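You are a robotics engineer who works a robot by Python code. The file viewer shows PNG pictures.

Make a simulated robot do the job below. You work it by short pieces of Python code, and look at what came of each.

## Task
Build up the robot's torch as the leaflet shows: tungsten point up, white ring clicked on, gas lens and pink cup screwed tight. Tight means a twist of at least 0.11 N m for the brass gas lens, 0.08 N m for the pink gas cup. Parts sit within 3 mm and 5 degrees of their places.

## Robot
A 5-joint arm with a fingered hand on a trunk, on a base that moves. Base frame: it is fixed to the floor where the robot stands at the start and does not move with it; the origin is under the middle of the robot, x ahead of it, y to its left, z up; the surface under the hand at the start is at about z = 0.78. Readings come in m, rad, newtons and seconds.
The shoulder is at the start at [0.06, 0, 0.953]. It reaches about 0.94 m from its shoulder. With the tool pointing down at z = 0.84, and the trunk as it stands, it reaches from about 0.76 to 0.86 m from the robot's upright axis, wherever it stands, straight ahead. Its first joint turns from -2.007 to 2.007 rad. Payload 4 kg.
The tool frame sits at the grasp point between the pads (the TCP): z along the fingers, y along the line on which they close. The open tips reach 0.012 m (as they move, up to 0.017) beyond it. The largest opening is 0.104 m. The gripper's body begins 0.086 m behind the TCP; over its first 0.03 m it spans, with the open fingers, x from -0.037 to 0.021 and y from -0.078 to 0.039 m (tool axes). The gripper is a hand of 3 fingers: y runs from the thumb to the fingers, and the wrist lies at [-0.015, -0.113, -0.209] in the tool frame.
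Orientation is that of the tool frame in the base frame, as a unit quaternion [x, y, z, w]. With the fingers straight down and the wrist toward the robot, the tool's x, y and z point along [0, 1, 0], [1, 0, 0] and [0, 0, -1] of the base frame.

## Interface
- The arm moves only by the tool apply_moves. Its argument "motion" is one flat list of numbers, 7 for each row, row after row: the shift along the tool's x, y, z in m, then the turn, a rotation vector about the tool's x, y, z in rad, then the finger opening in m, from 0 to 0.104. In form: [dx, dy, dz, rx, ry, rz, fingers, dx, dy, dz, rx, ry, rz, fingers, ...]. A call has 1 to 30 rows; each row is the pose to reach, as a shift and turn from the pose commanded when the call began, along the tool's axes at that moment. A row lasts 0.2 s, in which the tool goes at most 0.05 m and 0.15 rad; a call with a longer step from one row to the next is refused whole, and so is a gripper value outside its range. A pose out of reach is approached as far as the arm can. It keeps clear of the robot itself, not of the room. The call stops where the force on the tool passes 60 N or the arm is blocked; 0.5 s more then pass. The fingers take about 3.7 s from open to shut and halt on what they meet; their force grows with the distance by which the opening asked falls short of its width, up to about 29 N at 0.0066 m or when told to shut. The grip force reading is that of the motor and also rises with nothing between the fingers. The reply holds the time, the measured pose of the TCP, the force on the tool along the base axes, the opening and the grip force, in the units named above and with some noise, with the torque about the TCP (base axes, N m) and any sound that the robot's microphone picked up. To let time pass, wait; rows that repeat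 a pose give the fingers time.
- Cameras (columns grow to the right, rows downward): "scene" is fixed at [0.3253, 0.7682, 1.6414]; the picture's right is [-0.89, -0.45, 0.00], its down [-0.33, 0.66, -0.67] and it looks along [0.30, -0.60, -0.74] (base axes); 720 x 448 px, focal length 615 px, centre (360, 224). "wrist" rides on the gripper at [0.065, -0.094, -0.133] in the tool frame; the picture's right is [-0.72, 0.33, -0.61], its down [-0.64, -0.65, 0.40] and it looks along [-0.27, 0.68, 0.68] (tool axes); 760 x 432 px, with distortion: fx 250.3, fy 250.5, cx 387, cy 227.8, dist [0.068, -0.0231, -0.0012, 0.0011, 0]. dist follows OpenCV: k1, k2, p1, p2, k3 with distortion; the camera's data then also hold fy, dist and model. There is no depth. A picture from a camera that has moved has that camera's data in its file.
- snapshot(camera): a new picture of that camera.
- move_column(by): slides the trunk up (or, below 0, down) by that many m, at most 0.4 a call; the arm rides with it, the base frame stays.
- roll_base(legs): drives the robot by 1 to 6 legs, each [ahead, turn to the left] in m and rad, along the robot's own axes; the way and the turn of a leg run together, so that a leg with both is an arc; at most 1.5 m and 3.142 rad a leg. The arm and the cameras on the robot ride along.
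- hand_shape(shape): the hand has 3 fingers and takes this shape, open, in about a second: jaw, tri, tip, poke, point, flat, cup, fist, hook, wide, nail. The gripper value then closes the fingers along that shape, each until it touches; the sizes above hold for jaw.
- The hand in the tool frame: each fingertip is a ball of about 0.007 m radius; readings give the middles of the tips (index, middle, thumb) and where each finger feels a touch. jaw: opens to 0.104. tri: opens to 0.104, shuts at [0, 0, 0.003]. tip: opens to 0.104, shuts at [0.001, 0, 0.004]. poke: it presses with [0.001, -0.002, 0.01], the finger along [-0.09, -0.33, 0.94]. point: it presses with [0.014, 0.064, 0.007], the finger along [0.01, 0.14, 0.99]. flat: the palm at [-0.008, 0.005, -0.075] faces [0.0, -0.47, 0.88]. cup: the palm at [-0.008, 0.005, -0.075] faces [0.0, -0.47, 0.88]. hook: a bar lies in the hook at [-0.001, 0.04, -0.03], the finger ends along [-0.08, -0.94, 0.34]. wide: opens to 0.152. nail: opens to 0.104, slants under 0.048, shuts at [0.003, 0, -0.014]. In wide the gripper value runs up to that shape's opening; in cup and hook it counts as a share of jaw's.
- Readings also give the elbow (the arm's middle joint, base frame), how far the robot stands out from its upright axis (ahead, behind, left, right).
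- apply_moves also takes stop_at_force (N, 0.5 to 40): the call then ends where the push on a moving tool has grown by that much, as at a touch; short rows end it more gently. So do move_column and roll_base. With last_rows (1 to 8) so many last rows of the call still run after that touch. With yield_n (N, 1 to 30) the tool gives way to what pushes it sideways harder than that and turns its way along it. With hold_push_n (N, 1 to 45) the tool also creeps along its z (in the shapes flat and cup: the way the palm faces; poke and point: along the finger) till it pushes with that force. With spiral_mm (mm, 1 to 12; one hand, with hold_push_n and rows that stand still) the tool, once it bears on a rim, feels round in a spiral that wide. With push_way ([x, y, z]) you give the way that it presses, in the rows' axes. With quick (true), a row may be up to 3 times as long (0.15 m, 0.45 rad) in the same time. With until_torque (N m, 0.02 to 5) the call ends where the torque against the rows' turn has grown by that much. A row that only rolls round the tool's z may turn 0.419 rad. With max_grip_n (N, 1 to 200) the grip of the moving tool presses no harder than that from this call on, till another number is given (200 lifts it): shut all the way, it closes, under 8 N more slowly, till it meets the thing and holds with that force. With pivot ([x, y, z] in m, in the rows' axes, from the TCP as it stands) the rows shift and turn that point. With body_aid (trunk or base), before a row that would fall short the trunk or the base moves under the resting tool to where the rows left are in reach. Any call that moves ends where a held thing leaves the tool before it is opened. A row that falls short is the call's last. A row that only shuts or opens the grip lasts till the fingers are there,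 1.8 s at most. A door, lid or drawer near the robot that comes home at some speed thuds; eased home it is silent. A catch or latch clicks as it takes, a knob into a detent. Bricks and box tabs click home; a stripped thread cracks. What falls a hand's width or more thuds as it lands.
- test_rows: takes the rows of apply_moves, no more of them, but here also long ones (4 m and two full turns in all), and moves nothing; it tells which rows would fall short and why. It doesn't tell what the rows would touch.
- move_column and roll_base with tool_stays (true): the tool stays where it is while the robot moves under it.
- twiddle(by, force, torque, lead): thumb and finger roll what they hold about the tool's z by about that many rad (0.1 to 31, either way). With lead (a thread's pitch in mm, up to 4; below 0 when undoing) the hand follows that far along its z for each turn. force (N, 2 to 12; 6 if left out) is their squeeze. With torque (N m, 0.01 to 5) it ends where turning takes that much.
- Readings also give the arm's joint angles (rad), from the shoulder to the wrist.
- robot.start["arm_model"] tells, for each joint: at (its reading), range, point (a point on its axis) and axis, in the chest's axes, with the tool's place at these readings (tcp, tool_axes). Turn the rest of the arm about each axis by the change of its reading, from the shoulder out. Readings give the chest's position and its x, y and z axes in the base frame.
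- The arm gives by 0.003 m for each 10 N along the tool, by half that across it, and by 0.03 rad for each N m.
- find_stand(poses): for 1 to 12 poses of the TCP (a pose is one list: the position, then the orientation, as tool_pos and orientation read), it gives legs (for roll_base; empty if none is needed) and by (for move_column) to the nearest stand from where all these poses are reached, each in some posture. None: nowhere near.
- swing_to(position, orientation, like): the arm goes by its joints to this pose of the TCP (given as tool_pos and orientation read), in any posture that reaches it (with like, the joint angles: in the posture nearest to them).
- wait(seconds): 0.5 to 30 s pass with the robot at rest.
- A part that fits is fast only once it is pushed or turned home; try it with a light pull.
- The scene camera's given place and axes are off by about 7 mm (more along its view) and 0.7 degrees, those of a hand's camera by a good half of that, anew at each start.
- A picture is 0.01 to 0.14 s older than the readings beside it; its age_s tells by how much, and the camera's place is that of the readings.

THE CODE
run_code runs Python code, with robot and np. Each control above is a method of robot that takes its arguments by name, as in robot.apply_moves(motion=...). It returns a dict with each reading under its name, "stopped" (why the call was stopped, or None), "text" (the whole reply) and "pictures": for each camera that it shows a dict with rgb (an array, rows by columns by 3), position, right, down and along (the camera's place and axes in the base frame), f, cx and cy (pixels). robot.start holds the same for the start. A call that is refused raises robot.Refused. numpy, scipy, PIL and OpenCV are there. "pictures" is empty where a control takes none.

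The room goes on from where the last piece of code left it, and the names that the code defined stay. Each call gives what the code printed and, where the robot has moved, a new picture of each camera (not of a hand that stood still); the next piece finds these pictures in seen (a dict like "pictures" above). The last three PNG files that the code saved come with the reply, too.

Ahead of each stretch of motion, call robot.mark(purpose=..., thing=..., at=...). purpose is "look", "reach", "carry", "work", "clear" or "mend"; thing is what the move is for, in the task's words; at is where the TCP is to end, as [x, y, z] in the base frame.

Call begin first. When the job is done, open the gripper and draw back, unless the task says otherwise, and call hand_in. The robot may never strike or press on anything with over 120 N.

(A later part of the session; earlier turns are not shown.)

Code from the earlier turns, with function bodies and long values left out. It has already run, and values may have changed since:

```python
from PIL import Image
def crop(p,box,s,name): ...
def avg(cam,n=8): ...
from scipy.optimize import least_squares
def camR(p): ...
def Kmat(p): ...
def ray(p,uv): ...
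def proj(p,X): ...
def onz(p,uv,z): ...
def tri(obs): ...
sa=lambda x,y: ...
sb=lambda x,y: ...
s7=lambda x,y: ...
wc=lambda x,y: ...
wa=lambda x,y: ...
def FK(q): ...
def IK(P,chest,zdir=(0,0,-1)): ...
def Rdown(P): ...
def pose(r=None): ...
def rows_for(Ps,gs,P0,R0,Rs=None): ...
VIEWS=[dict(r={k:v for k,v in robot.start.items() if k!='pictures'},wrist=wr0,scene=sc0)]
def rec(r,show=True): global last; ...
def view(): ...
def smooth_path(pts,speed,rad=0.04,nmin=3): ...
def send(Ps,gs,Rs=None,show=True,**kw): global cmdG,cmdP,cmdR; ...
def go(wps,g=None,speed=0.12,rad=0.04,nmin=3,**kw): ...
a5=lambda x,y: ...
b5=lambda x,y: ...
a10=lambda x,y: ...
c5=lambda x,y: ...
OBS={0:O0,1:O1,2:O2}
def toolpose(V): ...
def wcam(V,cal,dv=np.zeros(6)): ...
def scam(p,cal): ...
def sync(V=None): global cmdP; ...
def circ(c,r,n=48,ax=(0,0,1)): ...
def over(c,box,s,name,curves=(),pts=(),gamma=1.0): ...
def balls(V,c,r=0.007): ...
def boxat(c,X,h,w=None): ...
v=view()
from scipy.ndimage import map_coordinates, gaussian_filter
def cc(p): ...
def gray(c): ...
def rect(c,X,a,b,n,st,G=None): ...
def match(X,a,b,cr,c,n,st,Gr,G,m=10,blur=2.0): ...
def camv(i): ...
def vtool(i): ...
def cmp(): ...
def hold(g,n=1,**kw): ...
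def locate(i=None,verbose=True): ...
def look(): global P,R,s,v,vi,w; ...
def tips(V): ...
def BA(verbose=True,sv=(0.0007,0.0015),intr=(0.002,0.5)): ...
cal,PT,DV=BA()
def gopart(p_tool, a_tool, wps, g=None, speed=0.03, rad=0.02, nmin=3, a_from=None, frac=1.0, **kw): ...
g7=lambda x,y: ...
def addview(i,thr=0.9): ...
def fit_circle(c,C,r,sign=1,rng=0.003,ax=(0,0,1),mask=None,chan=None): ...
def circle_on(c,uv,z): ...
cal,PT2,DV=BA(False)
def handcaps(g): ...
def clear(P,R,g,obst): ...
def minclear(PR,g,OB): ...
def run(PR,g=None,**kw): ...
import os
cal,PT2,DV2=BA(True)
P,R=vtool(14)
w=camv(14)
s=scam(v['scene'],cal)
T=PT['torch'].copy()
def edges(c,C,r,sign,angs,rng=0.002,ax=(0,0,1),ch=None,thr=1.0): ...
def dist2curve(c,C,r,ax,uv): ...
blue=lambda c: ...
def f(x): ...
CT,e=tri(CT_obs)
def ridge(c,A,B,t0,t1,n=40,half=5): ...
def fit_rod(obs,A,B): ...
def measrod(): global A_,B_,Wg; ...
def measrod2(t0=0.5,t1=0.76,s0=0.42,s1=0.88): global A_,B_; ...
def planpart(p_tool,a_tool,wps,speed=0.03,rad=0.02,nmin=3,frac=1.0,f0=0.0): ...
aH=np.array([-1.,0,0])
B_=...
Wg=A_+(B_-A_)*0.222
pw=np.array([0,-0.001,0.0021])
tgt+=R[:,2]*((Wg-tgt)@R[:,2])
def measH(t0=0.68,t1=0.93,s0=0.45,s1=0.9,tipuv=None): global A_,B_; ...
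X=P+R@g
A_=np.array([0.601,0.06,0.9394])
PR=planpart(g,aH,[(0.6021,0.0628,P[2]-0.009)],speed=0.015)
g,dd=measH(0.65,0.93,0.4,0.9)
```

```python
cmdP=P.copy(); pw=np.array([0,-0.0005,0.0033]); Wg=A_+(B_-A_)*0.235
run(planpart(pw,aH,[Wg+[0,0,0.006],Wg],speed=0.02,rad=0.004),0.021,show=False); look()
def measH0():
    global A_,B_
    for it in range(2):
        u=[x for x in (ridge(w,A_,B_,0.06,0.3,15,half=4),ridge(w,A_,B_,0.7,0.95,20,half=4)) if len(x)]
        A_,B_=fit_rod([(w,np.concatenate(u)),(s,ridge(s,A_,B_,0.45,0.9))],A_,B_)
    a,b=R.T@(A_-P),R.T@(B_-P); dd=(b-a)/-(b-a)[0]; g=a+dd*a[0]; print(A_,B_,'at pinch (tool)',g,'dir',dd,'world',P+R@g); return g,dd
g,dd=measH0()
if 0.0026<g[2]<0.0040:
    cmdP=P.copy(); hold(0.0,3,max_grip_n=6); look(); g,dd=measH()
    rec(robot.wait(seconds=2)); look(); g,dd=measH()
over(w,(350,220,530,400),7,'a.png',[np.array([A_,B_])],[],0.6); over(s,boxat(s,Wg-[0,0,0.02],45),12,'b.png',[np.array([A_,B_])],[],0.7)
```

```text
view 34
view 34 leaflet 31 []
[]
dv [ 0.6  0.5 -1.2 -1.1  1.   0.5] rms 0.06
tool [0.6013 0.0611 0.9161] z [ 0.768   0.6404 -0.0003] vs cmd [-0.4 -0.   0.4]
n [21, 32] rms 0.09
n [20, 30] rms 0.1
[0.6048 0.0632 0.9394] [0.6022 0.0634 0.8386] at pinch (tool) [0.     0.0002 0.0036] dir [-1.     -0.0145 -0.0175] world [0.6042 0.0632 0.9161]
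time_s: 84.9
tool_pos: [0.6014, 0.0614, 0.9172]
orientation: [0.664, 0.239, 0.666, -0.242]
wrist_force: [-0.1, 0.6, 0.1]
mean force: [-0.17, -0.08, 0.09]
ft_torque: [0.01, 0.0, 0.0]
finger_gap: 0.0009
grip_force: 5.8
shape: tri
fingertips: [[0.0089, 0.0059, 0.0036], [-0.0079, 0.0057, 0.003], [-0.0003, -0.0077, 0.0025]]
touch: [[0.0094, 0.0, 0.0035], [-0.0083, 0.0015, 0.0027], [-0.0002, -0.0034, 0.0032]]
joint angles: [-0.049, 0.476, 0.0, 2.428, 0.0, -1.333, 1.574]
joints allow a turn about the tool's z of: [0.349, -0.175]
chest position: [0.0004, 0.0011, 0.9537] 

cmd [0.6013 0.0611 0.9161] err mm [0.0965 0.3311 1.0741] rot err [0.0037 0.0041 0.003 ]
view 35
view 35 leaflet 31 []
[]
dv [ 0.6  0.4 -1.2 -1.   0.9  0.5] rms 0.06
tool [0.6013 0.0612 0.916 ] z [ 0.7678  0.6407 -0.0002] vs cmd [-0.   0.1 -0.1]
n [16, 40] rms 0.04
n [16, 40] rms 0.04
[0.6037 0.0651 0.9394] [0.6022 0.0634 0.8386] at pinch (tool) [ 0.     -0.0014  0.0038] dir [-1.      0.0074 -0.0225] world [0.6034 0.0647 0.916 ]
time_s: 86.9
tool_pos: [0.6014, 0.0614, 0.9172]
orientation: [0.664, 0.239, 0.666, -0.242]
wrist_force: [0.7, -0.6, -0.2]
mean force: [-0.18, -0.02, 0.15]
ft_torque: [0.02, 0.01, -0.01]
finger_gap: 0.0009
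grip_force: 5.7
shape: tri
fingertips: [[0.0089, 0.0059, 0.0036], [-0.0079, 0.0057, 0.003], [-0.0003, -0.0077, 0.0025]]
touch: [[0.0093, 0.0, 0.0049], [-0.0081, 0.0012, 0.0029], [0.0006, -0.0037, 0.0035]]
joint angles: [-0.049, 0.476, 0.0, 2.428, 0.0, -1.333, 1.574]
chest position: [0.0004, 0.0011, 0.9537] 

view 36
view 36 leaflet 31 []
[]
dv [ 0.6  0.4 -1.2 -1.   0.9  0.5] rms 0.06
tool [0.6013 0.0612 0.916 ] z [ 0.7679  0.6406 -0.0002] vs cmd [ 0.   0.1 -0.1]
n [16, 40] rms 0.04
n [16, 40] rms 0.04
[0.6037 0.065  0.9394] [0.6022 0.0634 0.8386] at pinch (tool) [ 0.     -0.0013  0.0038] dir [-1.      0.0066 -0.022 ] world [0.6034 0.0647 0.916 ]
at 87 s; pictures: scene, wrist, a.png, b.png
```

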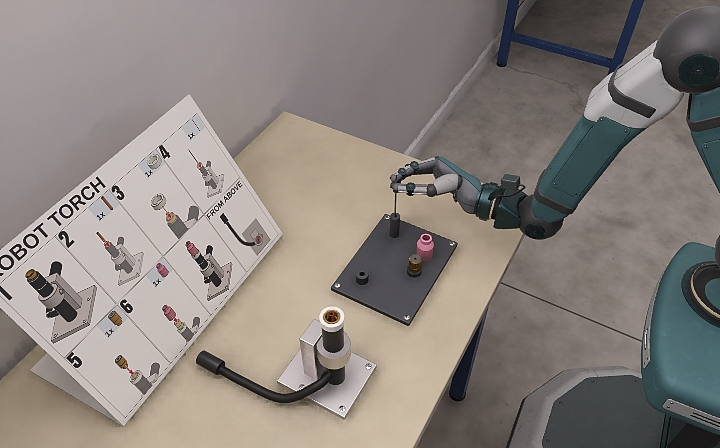

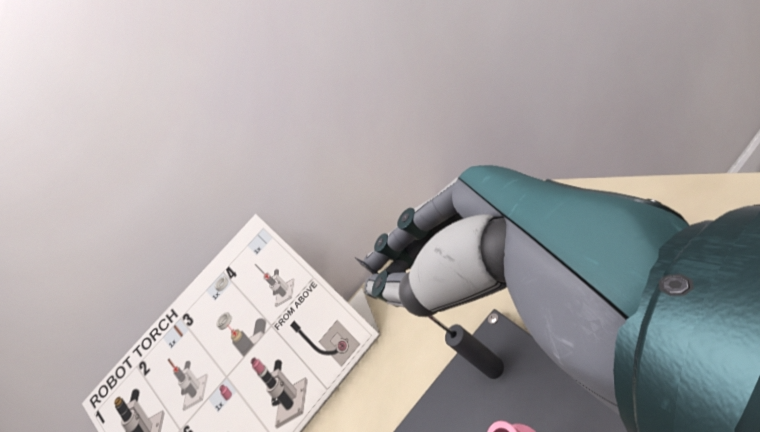

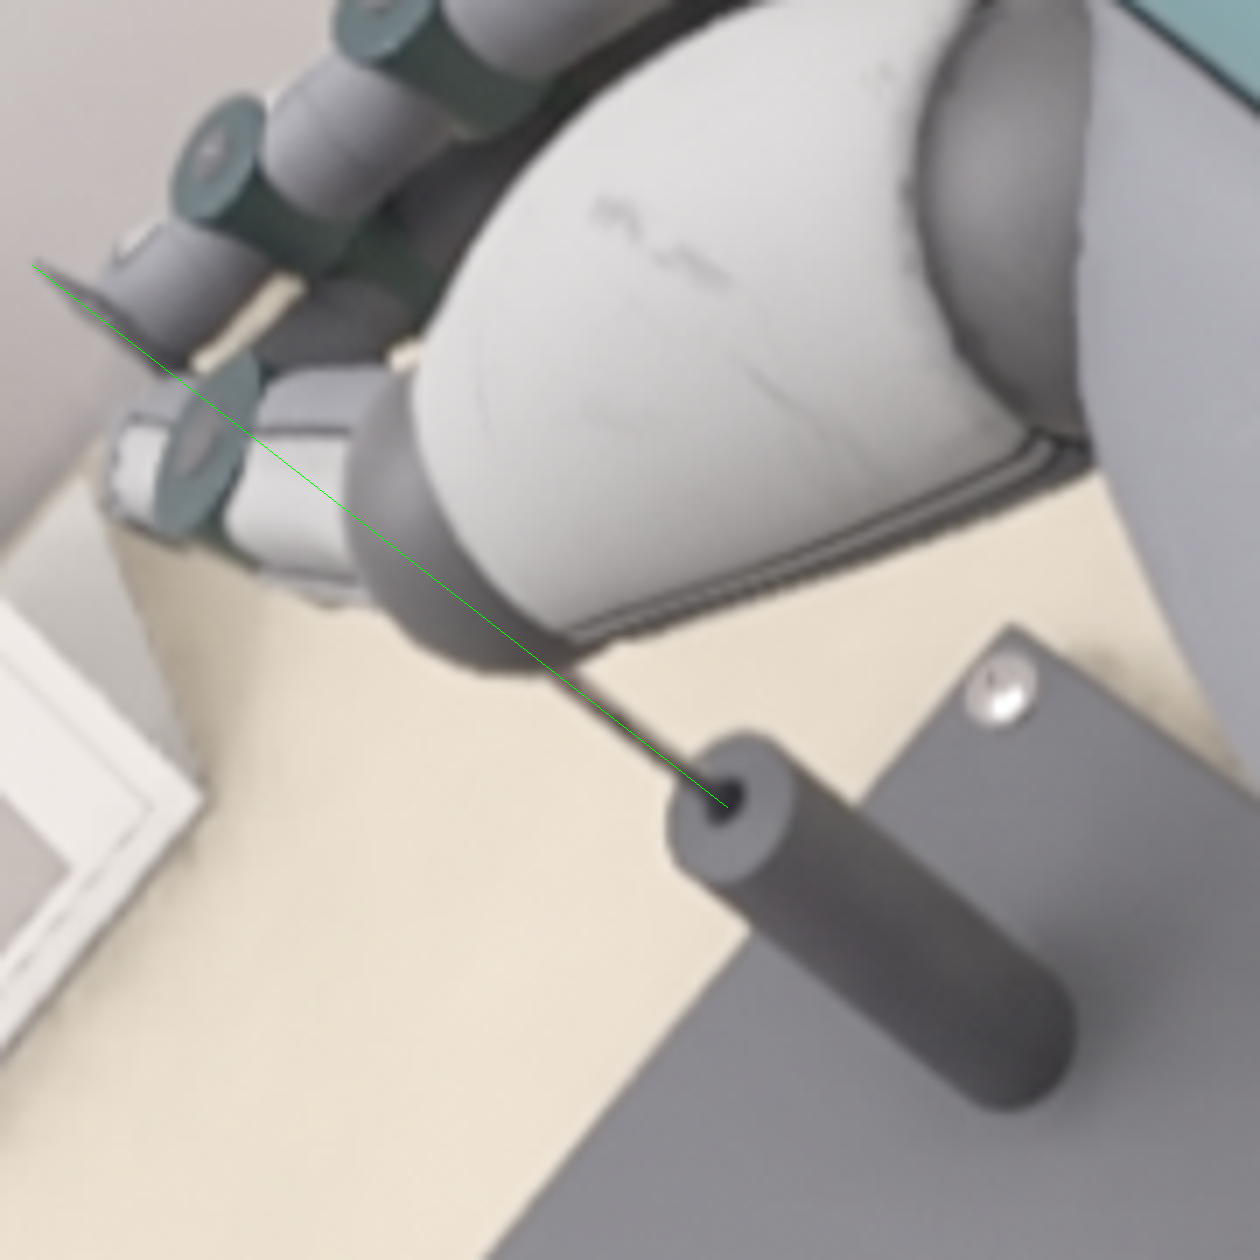

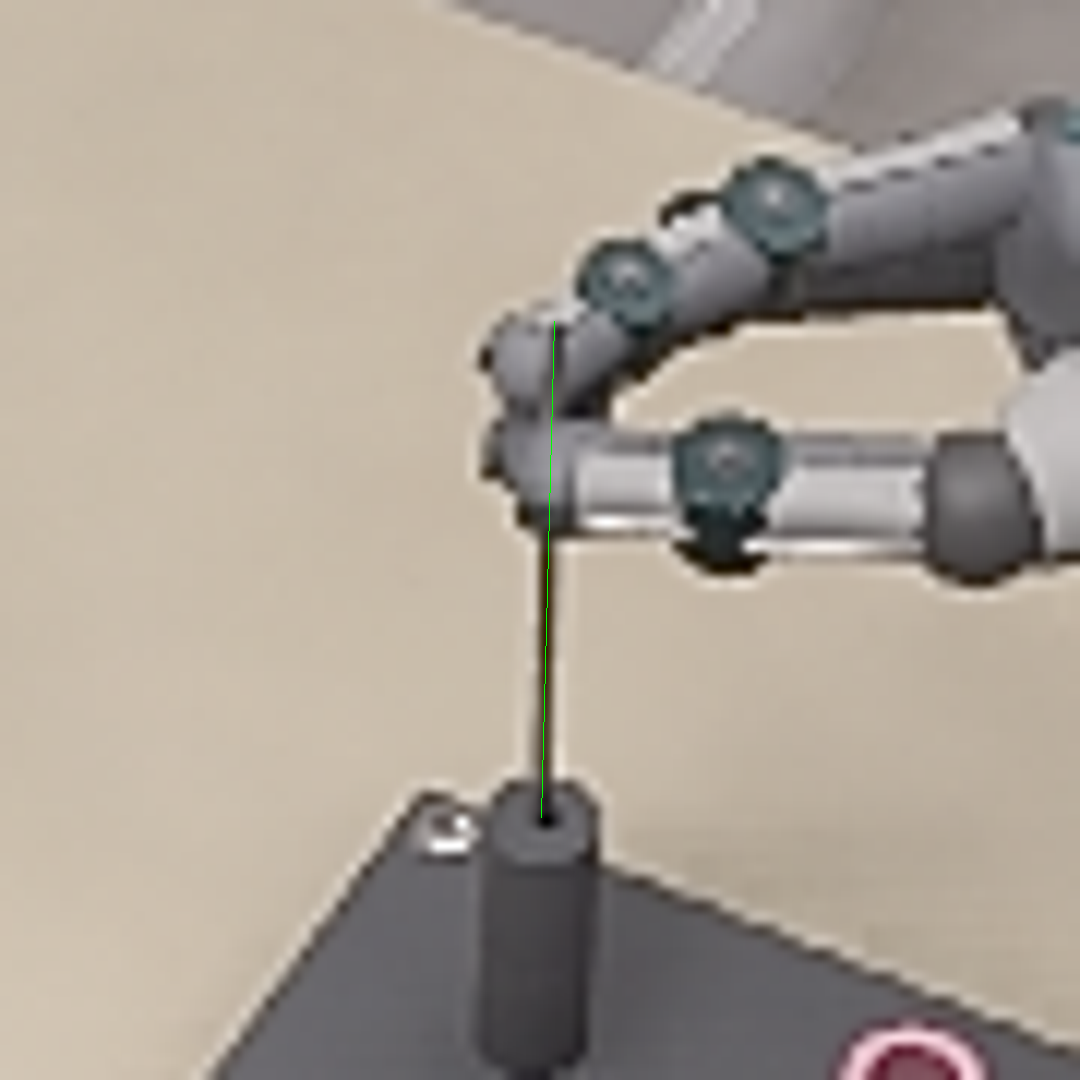

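```python
robot.mark(purpose='carry',thing='tungsten',at=[CT[0],CT[1],0.98])
cmdP,cmdR=P.copy(),R.copy(); pm=g+dd*0.102; X=P+R@pm; print(X)
HX=np.array([0.6020,0.0629])
run(planpart(pm,dd,[(HX[0],HX[1],X[2]+0.012)],speed=0.007,frac=0.6),stop_at_force=2.5); look()
def findtip(c,guess=(355,257.4)):
    return guess
A_=P+R@(g-dd*0.0234); g2,dd2=measH(0.6,0.93,0.4,0.9)
over(w,(350,220,530,400),7,'a.png',[np.array([A_,B_])],[P+R@(g-dd*0.0234)],0.6); over(s,boxat(s,Wg-[0,0,0.02],45),12,'b.png',[np.array([A_,B_])],[],0.7)
```

```text
[0.6018 0.063  0.814 ]
time_s: 89.3
tool_pos: [0.5998, 0.0602, 0.9301]
orientation: [0.66, 0.234, 0.671, -0.244]
wrist_force: [0.3, 0.4, -0.1]
ft_torque: [0.02, -0.02, 0.01]
finger_gap: 0.0009
grip_force: 5.9
shape: tri
fingertips: [[0.0089, 0.0059, 0.0036], [-0.0079, 0.0057, 0.003], [-0.0003, -0.0077, 0.0025]]
touch: [[0.0089, -0.0002, 0.004], [-0.0078, 0.0011, 0.0031], [0.0002, -0.0028, 0.0025]]
joint angles: [-0.045, 0.447, 0.0, 2.436, 0.0, -1.323, 1.588]
joints allow a turn about the tool's z of: [0.0, -0.175]
chest position: [0.0004, 0.0011, 0.9537] 

cmd [0.5999 0.0594 0.928 ] err mm [-0.1093  0.7615  2.1403] rot err [ 0.0015 -0.0026  0.0015]
view 37
view 37 leaflet 29 ['s2']
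[]
dv [ 1.7 -1.3  0.4 -0.9 -0.2 -2.1] rms 0.07
tool [0.6005 0.0592 0.9276] z [0.7694 0.6385 0.0177] vs cmd [ 0.6 -0.2 -0.4]
n [18, 40] rms 0.06
n [18, 40] rms 0.06
[0.602  0.0622 0.9511] [0.6023 0.0629 0.8386] at pinch (tool) [ 0.     -0.0015  0.0032] dir [-1.      0.0066 -0.0119] world [0.6021 0.0624 0.9277]
at 89 s; pictures: scene, wrist, a.png, b.png
```

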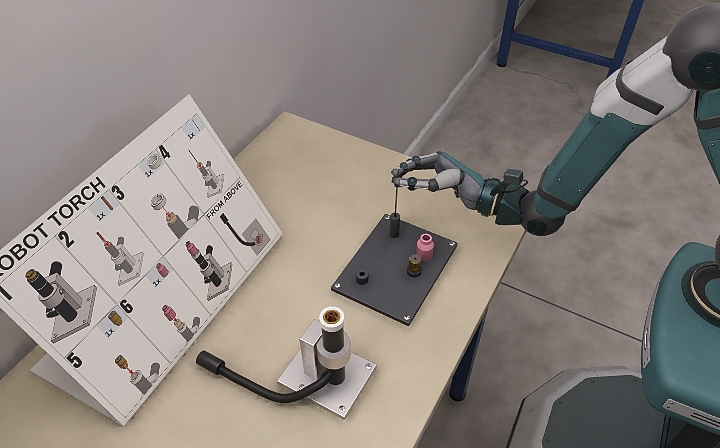

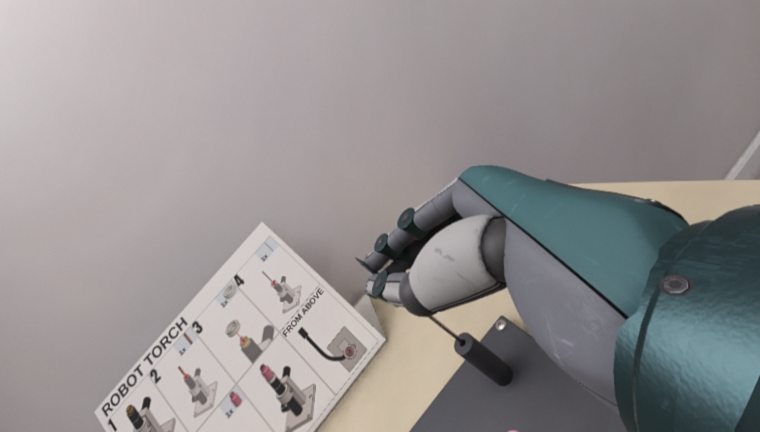

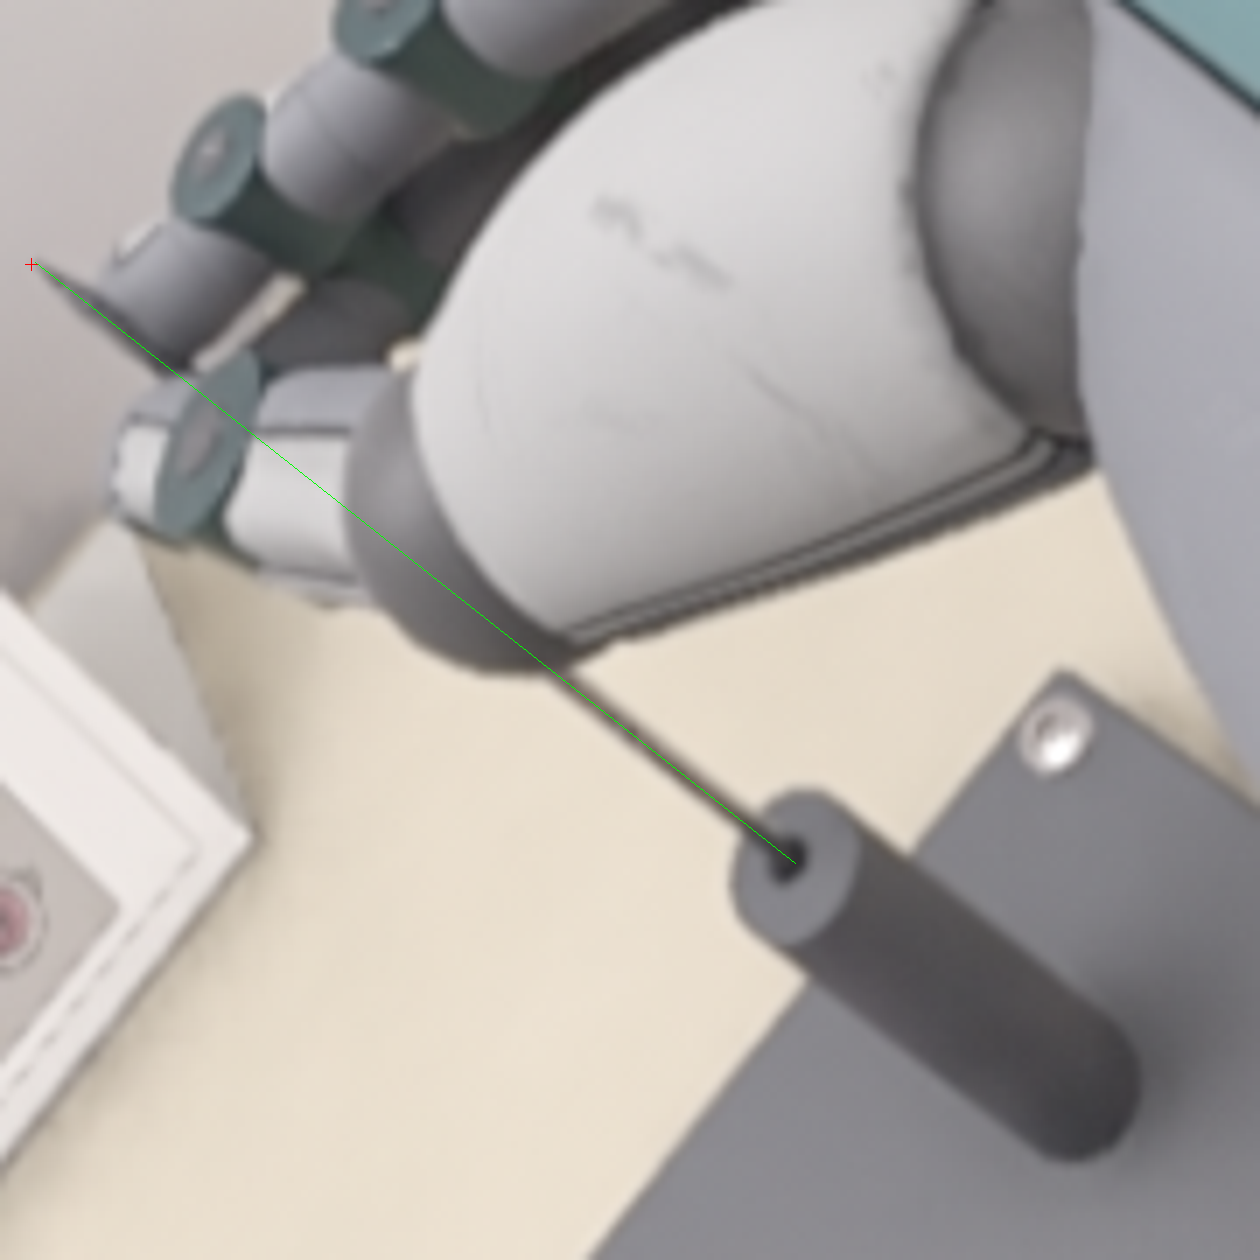

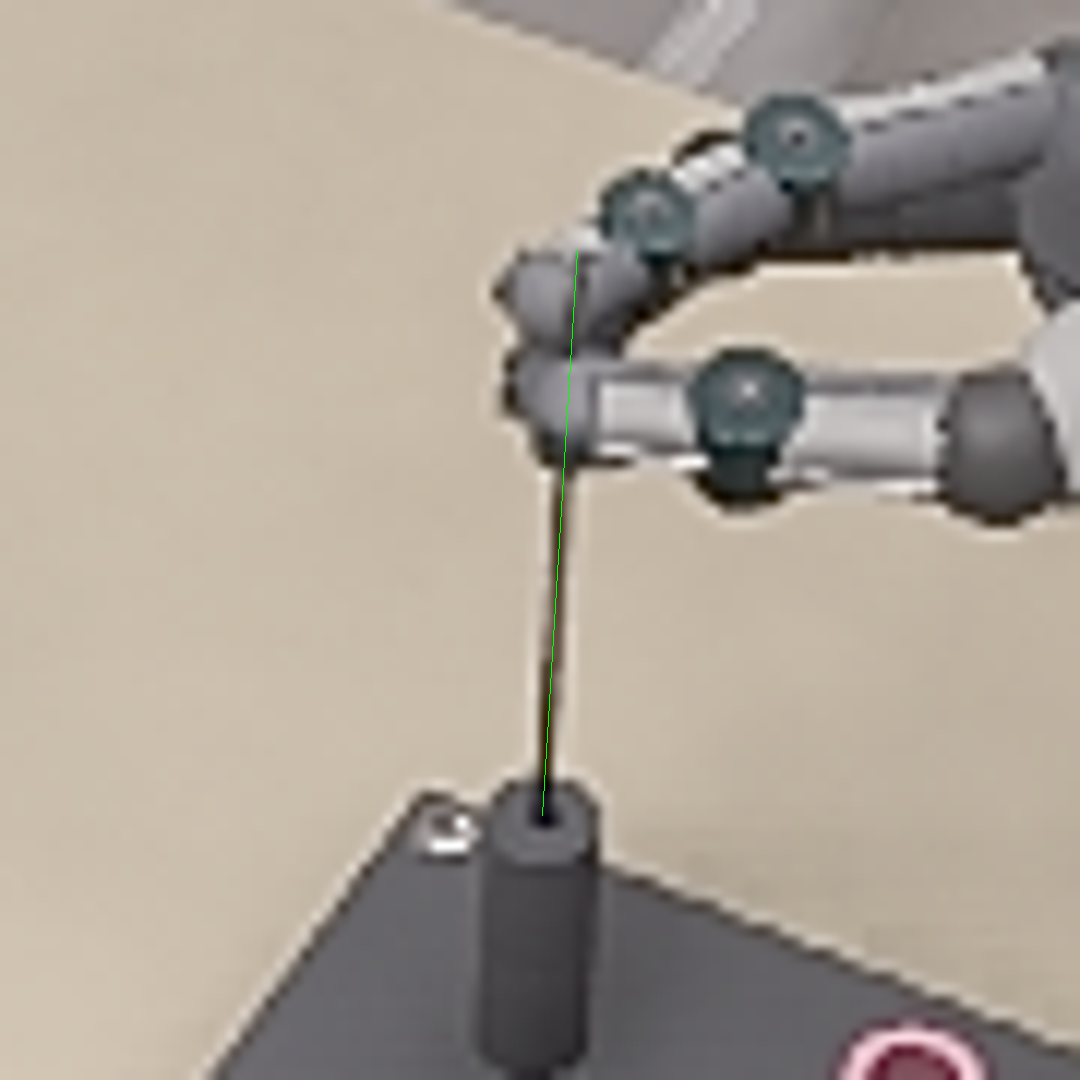

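```python
cmdP=P.copy(); g,dd=g2,dd2
run(planpart(g,dd,[(HX[0],HX[1]-0.0002,P[2]+0.028)],speed=0.014),stop_at_force=2.5); look()
A_=P+R@(g-dd*0.0234); g2,dd2=measH(0.5,0.93,0.35,0.9)
im=Image.new('RGB',(1440,600))
for j,i in enumerate((36,37,38)):
    over(camv(i),(350,245,398,305),10,'t.png',gamma=0.6); im.paste(Image.open('t.png'),(480*j,0))
os.remove('t.png'); im.save('c.png')
over(w,(350,220,530,400),7,'a.png',[np.array([A_,B_])],[],0.6)
```

```text
time_s: 91.9
tool_pos: [0.6008, 0.0602, 0.9555]
orientation: [0.661, 0.237, 0.67, -0.244]
wrist_force: [0.1, 0.0, -0.9]
ft_torque: [0.02, 0.04, 0.0]
finger_gap: 0.0009
grip_force: 6.2
shape: tri
fingertips: [[0.0089, 0.0059, 0.0036], [-0.0079, 0.0057, 0.003], [-0.0003, -0.0077, 0.0025]]
touch: [[0.009, -0.0002, 0.0037], [-0.0077, 0.0013, 0.0024], [0.0003, -0.0036, 0.0032]]
joint angles: [-0.047, 0.347, 0.0, 2.445, 0.0, -1.229, 1.583]
joints allow a turn about the tool's z of: [0.0, -0.175]
chest position: [0.0004, 0.0011, 0.9537] 

cmd [0.6005 0.0595 0.9555] err mm [ 0.3478  0.6577 -0.0317] rot err [ 0.0056  0.0034 -0.0015]
view 38
view 38 leaflet 27 ['s2']
[]
dv [ 1.4 -0.6 -0.3 -2.4 -0.8 -0.8] rms 0.07
tool [0.6005 0.0598 0.956 ] z [0.7688 0.6393 0.012 ] vs cmd [0.  0.2 0.5]
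n [21, 40] rms 0.05
n [21, 40] rms 0.05
[0.6014 0.0632 0.9795] [0.6024 0.0628 0.8386] at pinch (tool) [ 0.     -0.0018  0.003 ] dir [-1.      0.013  -0.0081] world [0.6016 0.0631 0.9561]
at 92 s; pictures: scene, wrist, c.png, a.png
```

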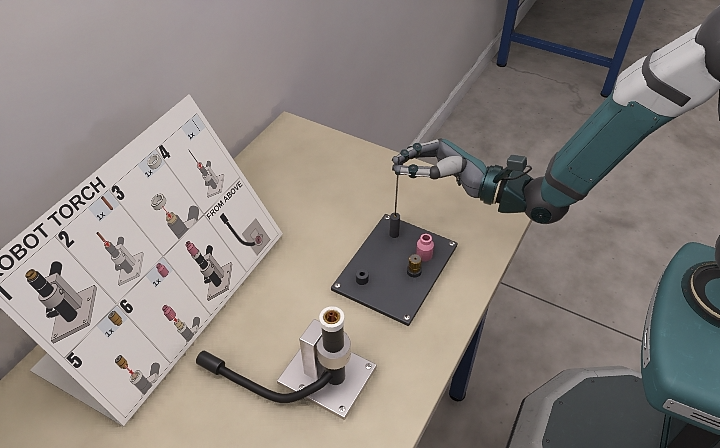

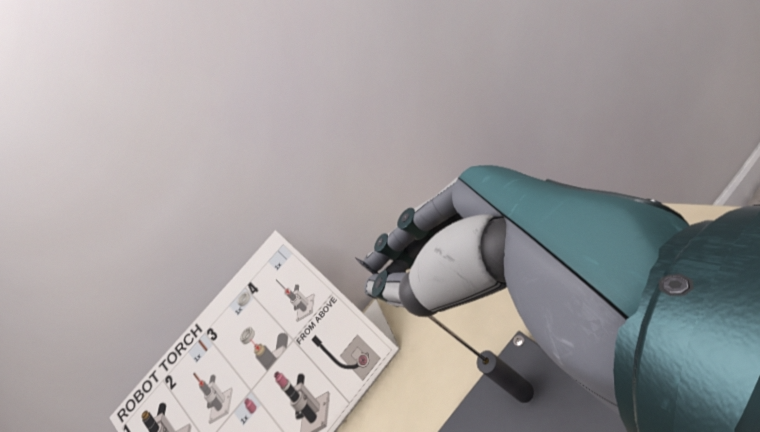

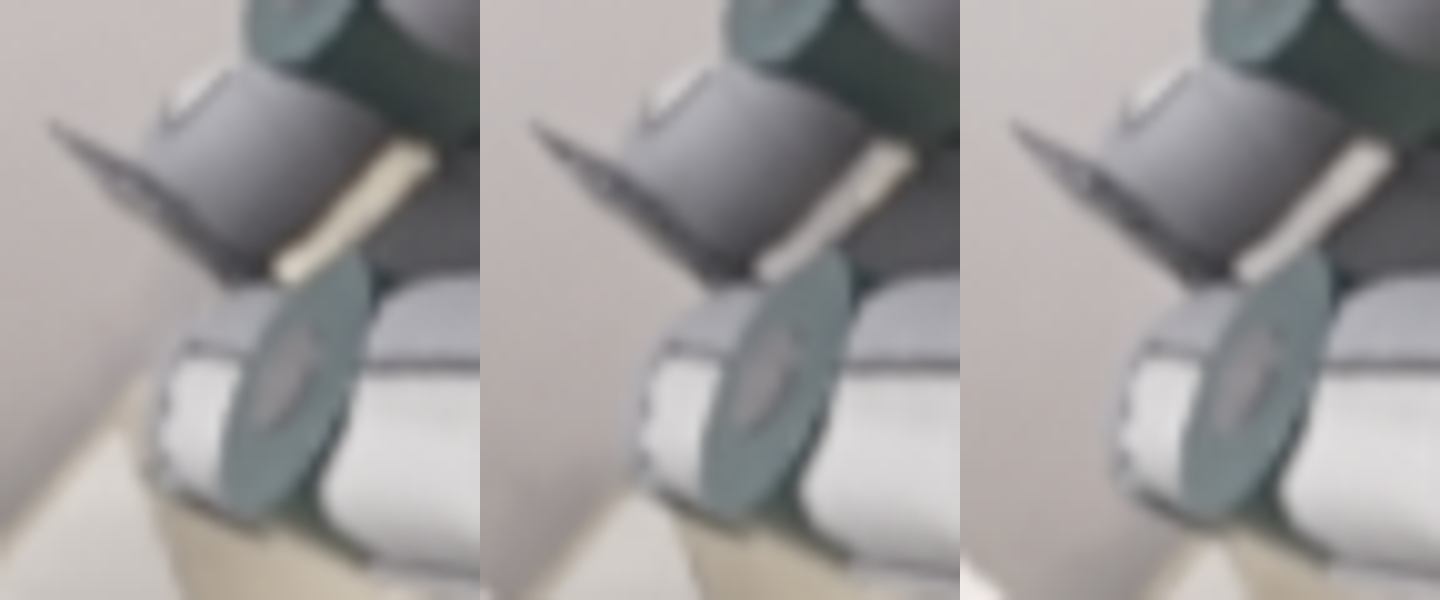

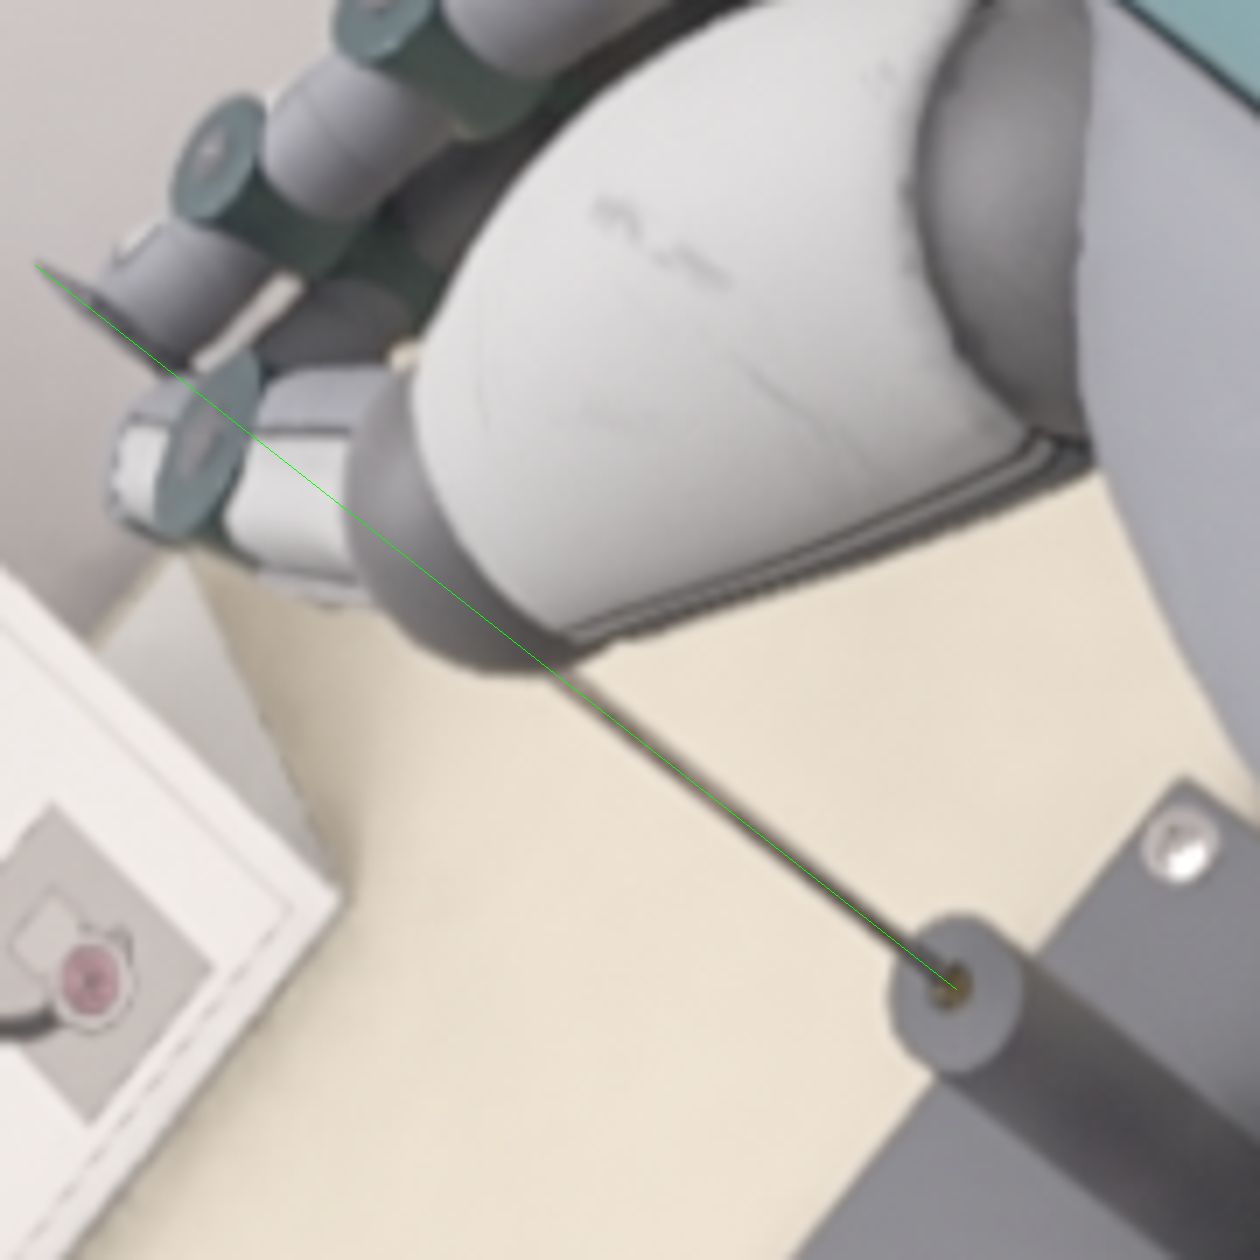

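```python
cmdP=P.copy(); g,dd=g2,dd2; pf=g+dd*0.1266; X=cmdP+cmdR@pf
PR=planpart(pf,dd,[X+[0,0,0.02],X+[0,0,0.15],(CT[0],CT[1],0.992),(CT[0],CT[1],0.968)],speed=0.07,rad=[0.005,0.09,0.024],f0=0.1)
t=robot.test_rows(motion=rows_for([p for p,_ in PR],[0.0]*len(PR),cmdP,cmdR,[r for _,r in PR]))['text']; print(len(PR),t,np.array([p+r@pf for p,r in PR])[[0,1,2,3,4,-8,-6,-4,-2]])
if t.startswith('every'):
    run(PR); look()
    A_=P+R@(g-dd*0.0234); B_=P+R@pf
    over(w,(440,315,540,415),12,'a.png',[np.array([A_,B_]),circ(CT,0.004),circ(T,0.0165)],[CT],0.7); over(s,boxat(s,CT+[0,0,0.06],55,40),11,'b.png',[np.array([A_,B_])],[CT],0.7)
    im=Image.new('RGB',(960,600))
    for j,i in enumerate((38,39)):
        over(camv(i),(350,245,398,305),10,'t.png',gamma=0.6); im.paste(Image.open('t.png'),(480*j,0))
    os.remove('t.png'); im.save('c.png')
```

```text
30 every row is in reach
fingertips at the last pose, as now bent (base frame): [[0.574, 0.368, 1.104], [0.574, 0.367, 1.087], [0.561, 0.372, 1.095]] [[0.6025 0.0628 0.8336]
 [0.6025 0.0628 0.8399]
 [0.6025 0.0628 0.8483]
 [0.6025 0.0628 0.8586]
 [0.6025 0.0628 0.8706]
 [0.5711 0.3123 0.9897]
 [0.5675 0.3407 0.9909]
 [0.5649 0.3614 0.9854]
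 [0.5642 0.3668 0.9721]]
time_s: 98.5
tool_pos: [0.568, 0.3651, 1.095]
orientation: [0.579, 0.399, 0.583, -0.408]
wrist_force: [-0.2, -1.1, -0.3]
ft_torque: [-0.02, 0.01, 0.05]
finger_gap: 0.0007
grip_force: 5.8
shape: tri
fingertips: [[0.0098, 0.0056, 0.004], [-0.0077, 0.0072, 0.0031], [-0.0003, -0.0077, 0.0025]]
touch: [[0.0095, 0.001, 0.0048], [-0.0093, 0.0005, 0.0029], [0.0004, -0.0015, 0.0028]]
joint angles: [-0.567, 0.175, 0.0, 2.105, 0.0, -0.71, 1.583]
joints allow a turn about the tool's z of: [0.349, -0.175]
chest position: [0.0004, 0.0011, 0.9537] 

cmd [0.5649 0.3636 1.0946] err mm [3.1475 1.5078 0.4332] rot err [ 0.0023  0.0038 -0.0057]
view 39
view 39 leaflet 7 []
[]
dv [ 0.7 -0.2 -0.4  1.1  2.5  0.4] rms 0.06
tool [0.5685 0.3655 1.0944] z [0.3524 0.9358 0.0088] vs cmd [ 3.6  1.9 -0.1]
at 98 s; pictures: scene, wrist, a.png, b.png, c.png
```

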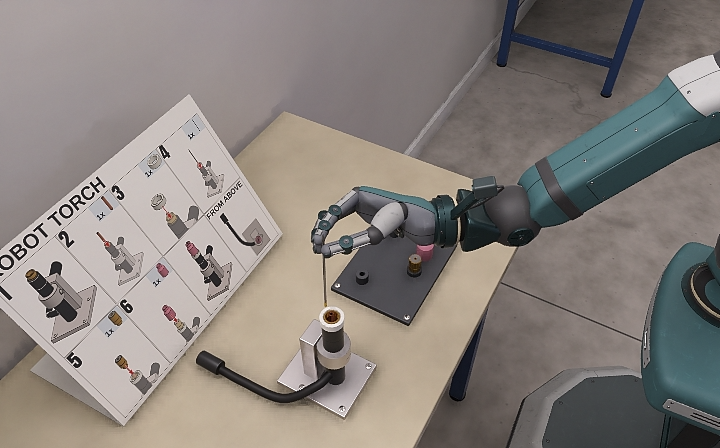

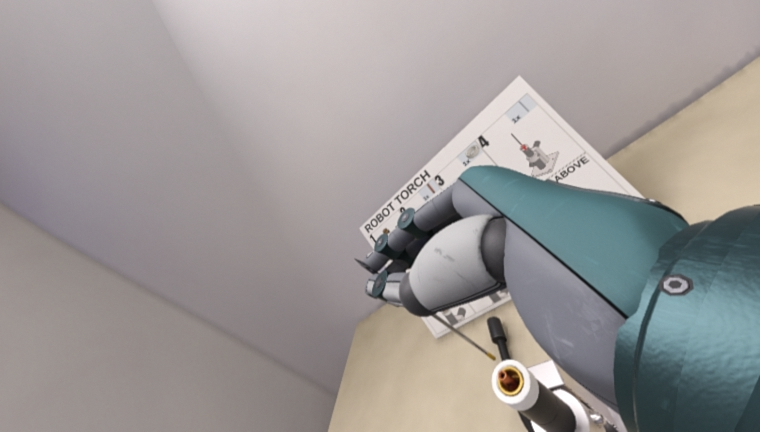

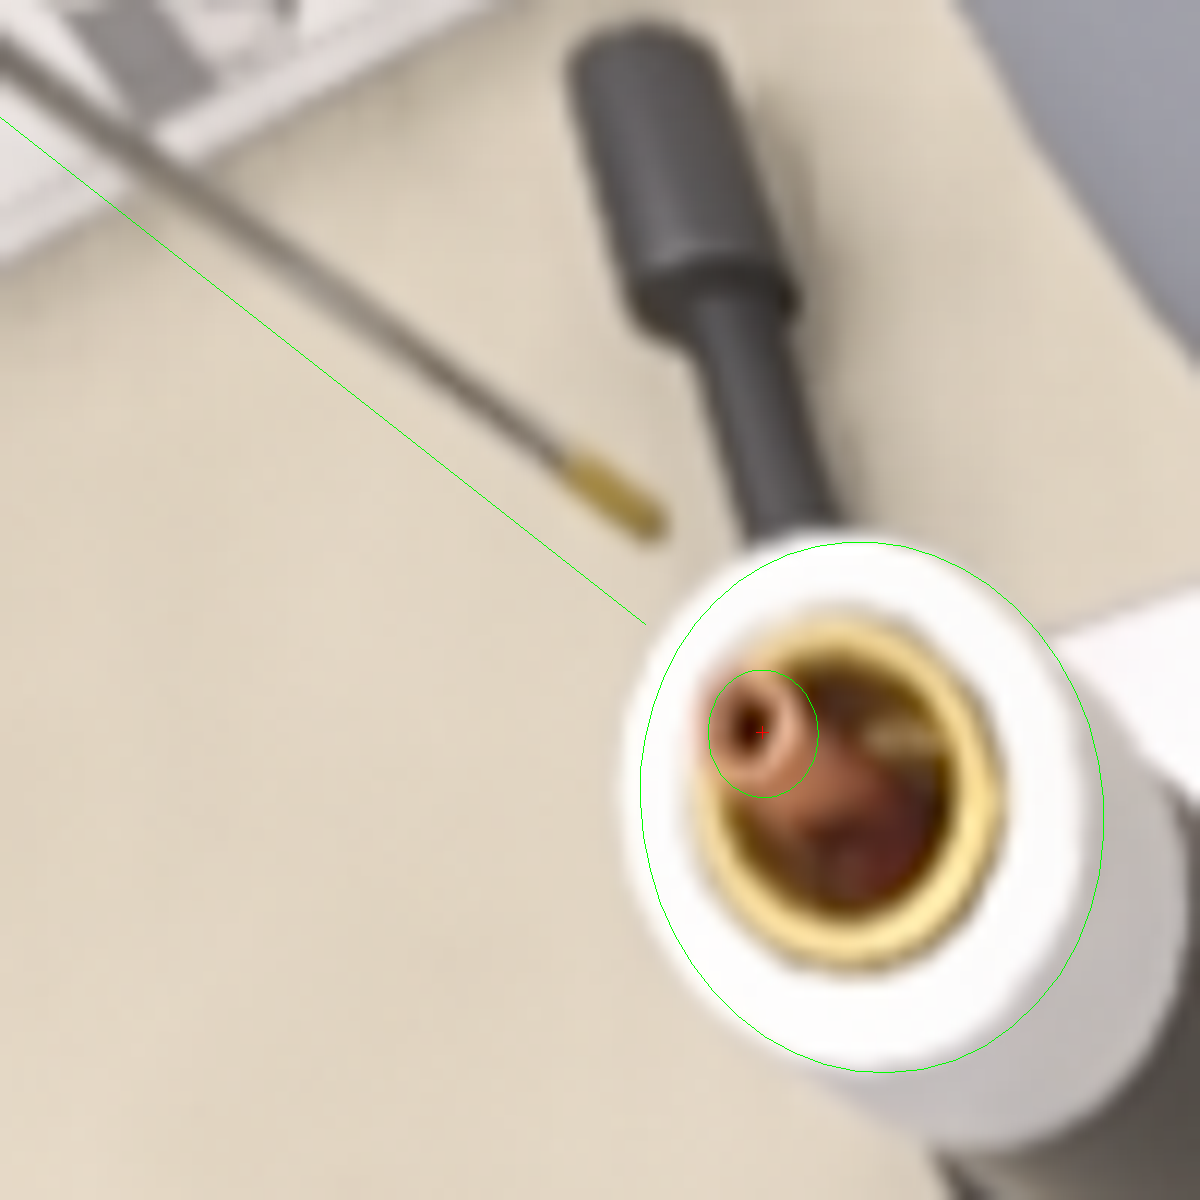

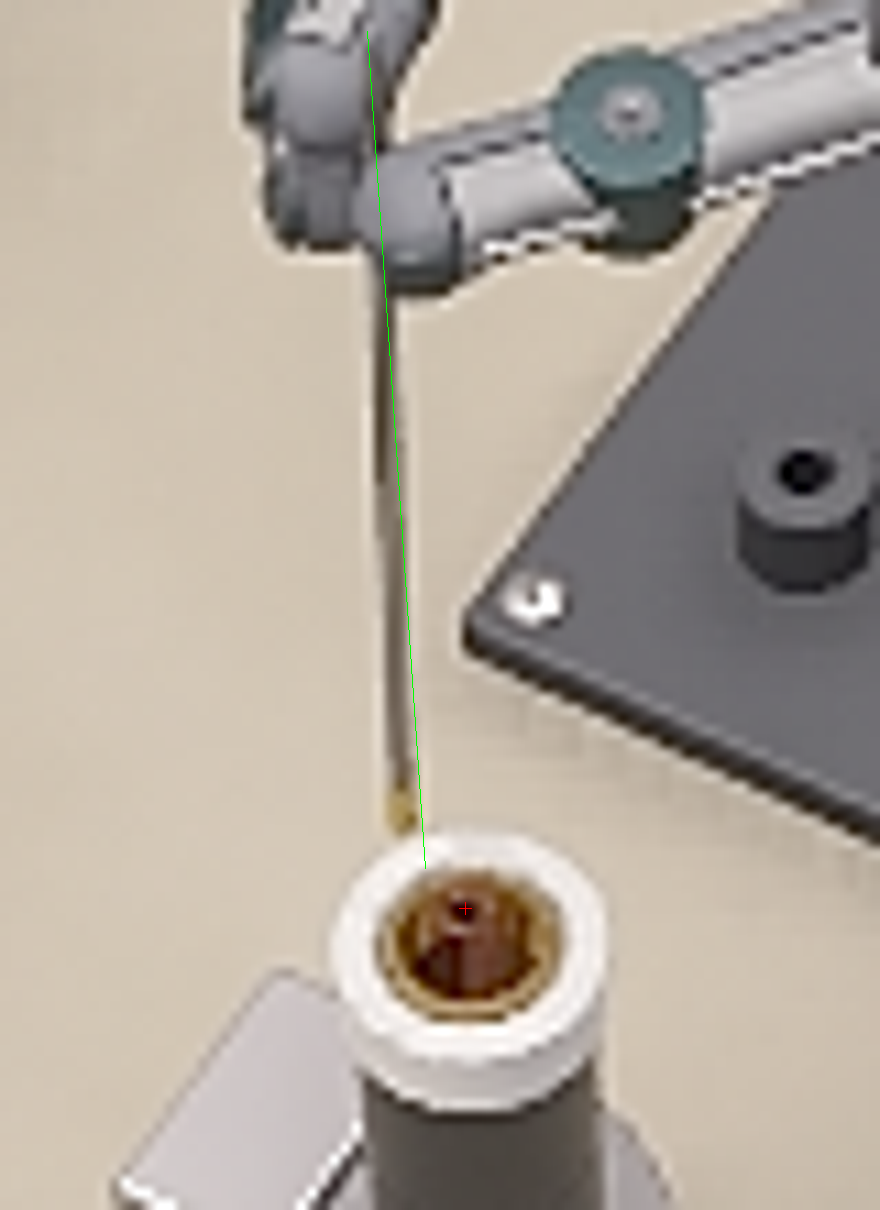

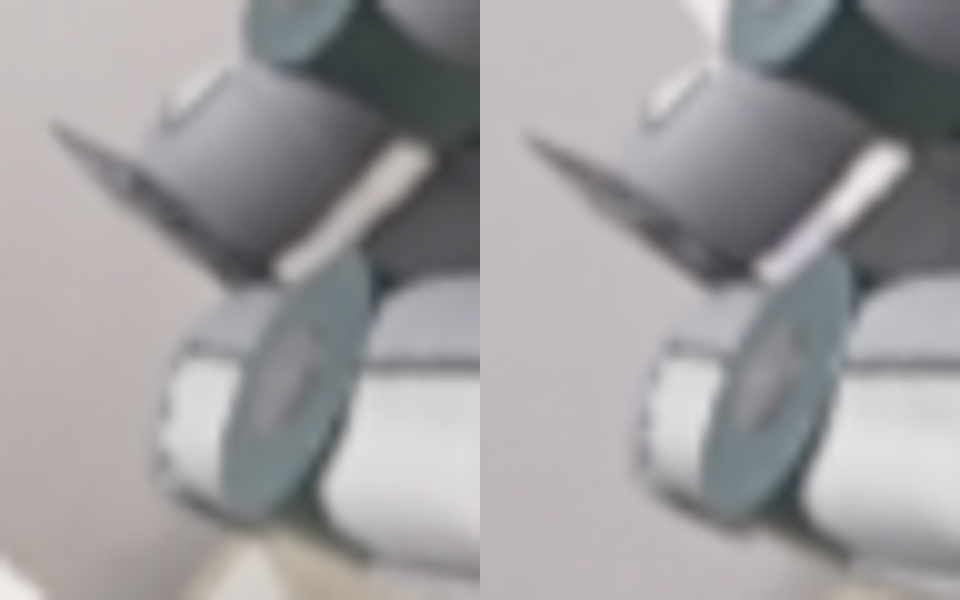

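```python
PT['ctop']=CT.copy()
def darkspot(c,uv,r=2.6):
    G_=gray(c); u=np.array(uv,float)
    for it in range(6):
        t=np.linspace(-r,r,27); U,V_=np.meshgrid(t,t); p=map_coordinates(G_,[u[1]+V_-.5,u[0]+U-.5],order=3); m=U**2+V_**2<=r*r
        wg=np.clip(p[m].min()+0.45*(np.percentile(p[m],85)-p[m].min())-p,0,None)*m; u=u+[(wg*U).sum()/wg.sum(),(wg*V_).sum()/wg.sum()]
    return u
def goldspot(c,uv,r=7):
    a=c['rgbf']; G_=(a[:,:,0]+a[:,:,1])/2-a[:,:,2]*1.18; u=np.array(uv,float)
    for it in range(5):
        t=np.linspace(-r,r,57); U,V_=np.meshgrid(t,t); p=map_coordinates(G_,[u[1]+V_-.5,u[0]+U-.5],order=1); m=U**2+V_**2<=r*r
        wg=np.clip(p-np.median(p[m])-0.35*(p[m].max()-np.median(p[m])),0,None)*m; u=u+[(wg*U).sum()/wg.sum(),(wg*V_).sum()/wg.sum()]
    return u
def relocate(extra):
    global P,R,w
    OBS[vi].update(extra); o=OBS[vi]; ks=[k for k in o if k in PT]; X=np.array([PT[k] for k in ks]);U=np.array([o[k] for k in ks]); sg=np.array([0.07 if k in extra else 0.15 for k in ks])[:,None]
    so=least_squares(lambda d:np.r_[((proj(wcam(VIEWS[vi],cal,d),X)-U)/sg).ravel(),d[:3]/0.0008,d[3:]/0.002],DV[vi],x_scale=1e-3); DV[vi]=so.x; P,R=vtool(vi); w=camv(vi); print('reloc',P,(so.x*1e3).round(1))
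def measfoot(uw,us,pin=None):
    uc=darkspot(w,proj(w,CT)[0]); relocate({'ctop':uc})
    uw=goldspot(w,uw); us=goldspot(s,us,3.2); Xb,e=tri([(w,uw),(s,us)]); top=P+R@(g if pin is None else pin)
    d=(Xb-top)/np.linalg.norm(Xb-top); foot=Xb+d*0.005; print('band',Xb,e,'foot-CT mm',((foot-CT)*1e3).round(2),'dir',d,'foot tool',R.T@(foot-P))
    return foot,d,Xb
OBS[vi].pop('ctop',None)
foot,d,Xb=measfoot((440+615/12,315+497/12),(boxat(s,CT+[0,0,0.06],55,40)[0]+402/11,boxat(s,CT+[0,0,0.06],55,40)[1]+812/11))
print('CT check',tri([(w,OBS[vi]['ctop']),(s,darkspot(s,proj(s,CT)[0],1.8))]),CT)
def showfoot():
    cv=[np.array([P+R@g,foot]),circ(CT,0.004),circ(T+[0.0003,0,0.0005],0.0165)]
    over(w,boxat(w,CT+[0,0,0.01],36),15,'a.png',cv,[CT,Xb,foot],0.8); over(s,boxat(s,CT+[0,0,0.015],24),22,'b.png',cv,[CT,Xb,foot],0.8)
showfoot()
```

```text
reloc [0.568  0.3651 1.094 ] [ 1.3 -0.1 -0.8  0.6  1.3 -1. ]
band [0.5731 0.3655 0.9724] [0.0002, 0.0002] foot-CT mm [ 9.15 -1.7   7.71] dir [ 0.0475 -0.025  -0.9986] foot tool [-0.1265  0.006   0.0011]
CT check (array([0.5645, 0.3673, 0.9592]), [0.0001, 0.0001]) [0.5642 0.367  0.9597]
at 98 s; pictures: a.png, b.png
```

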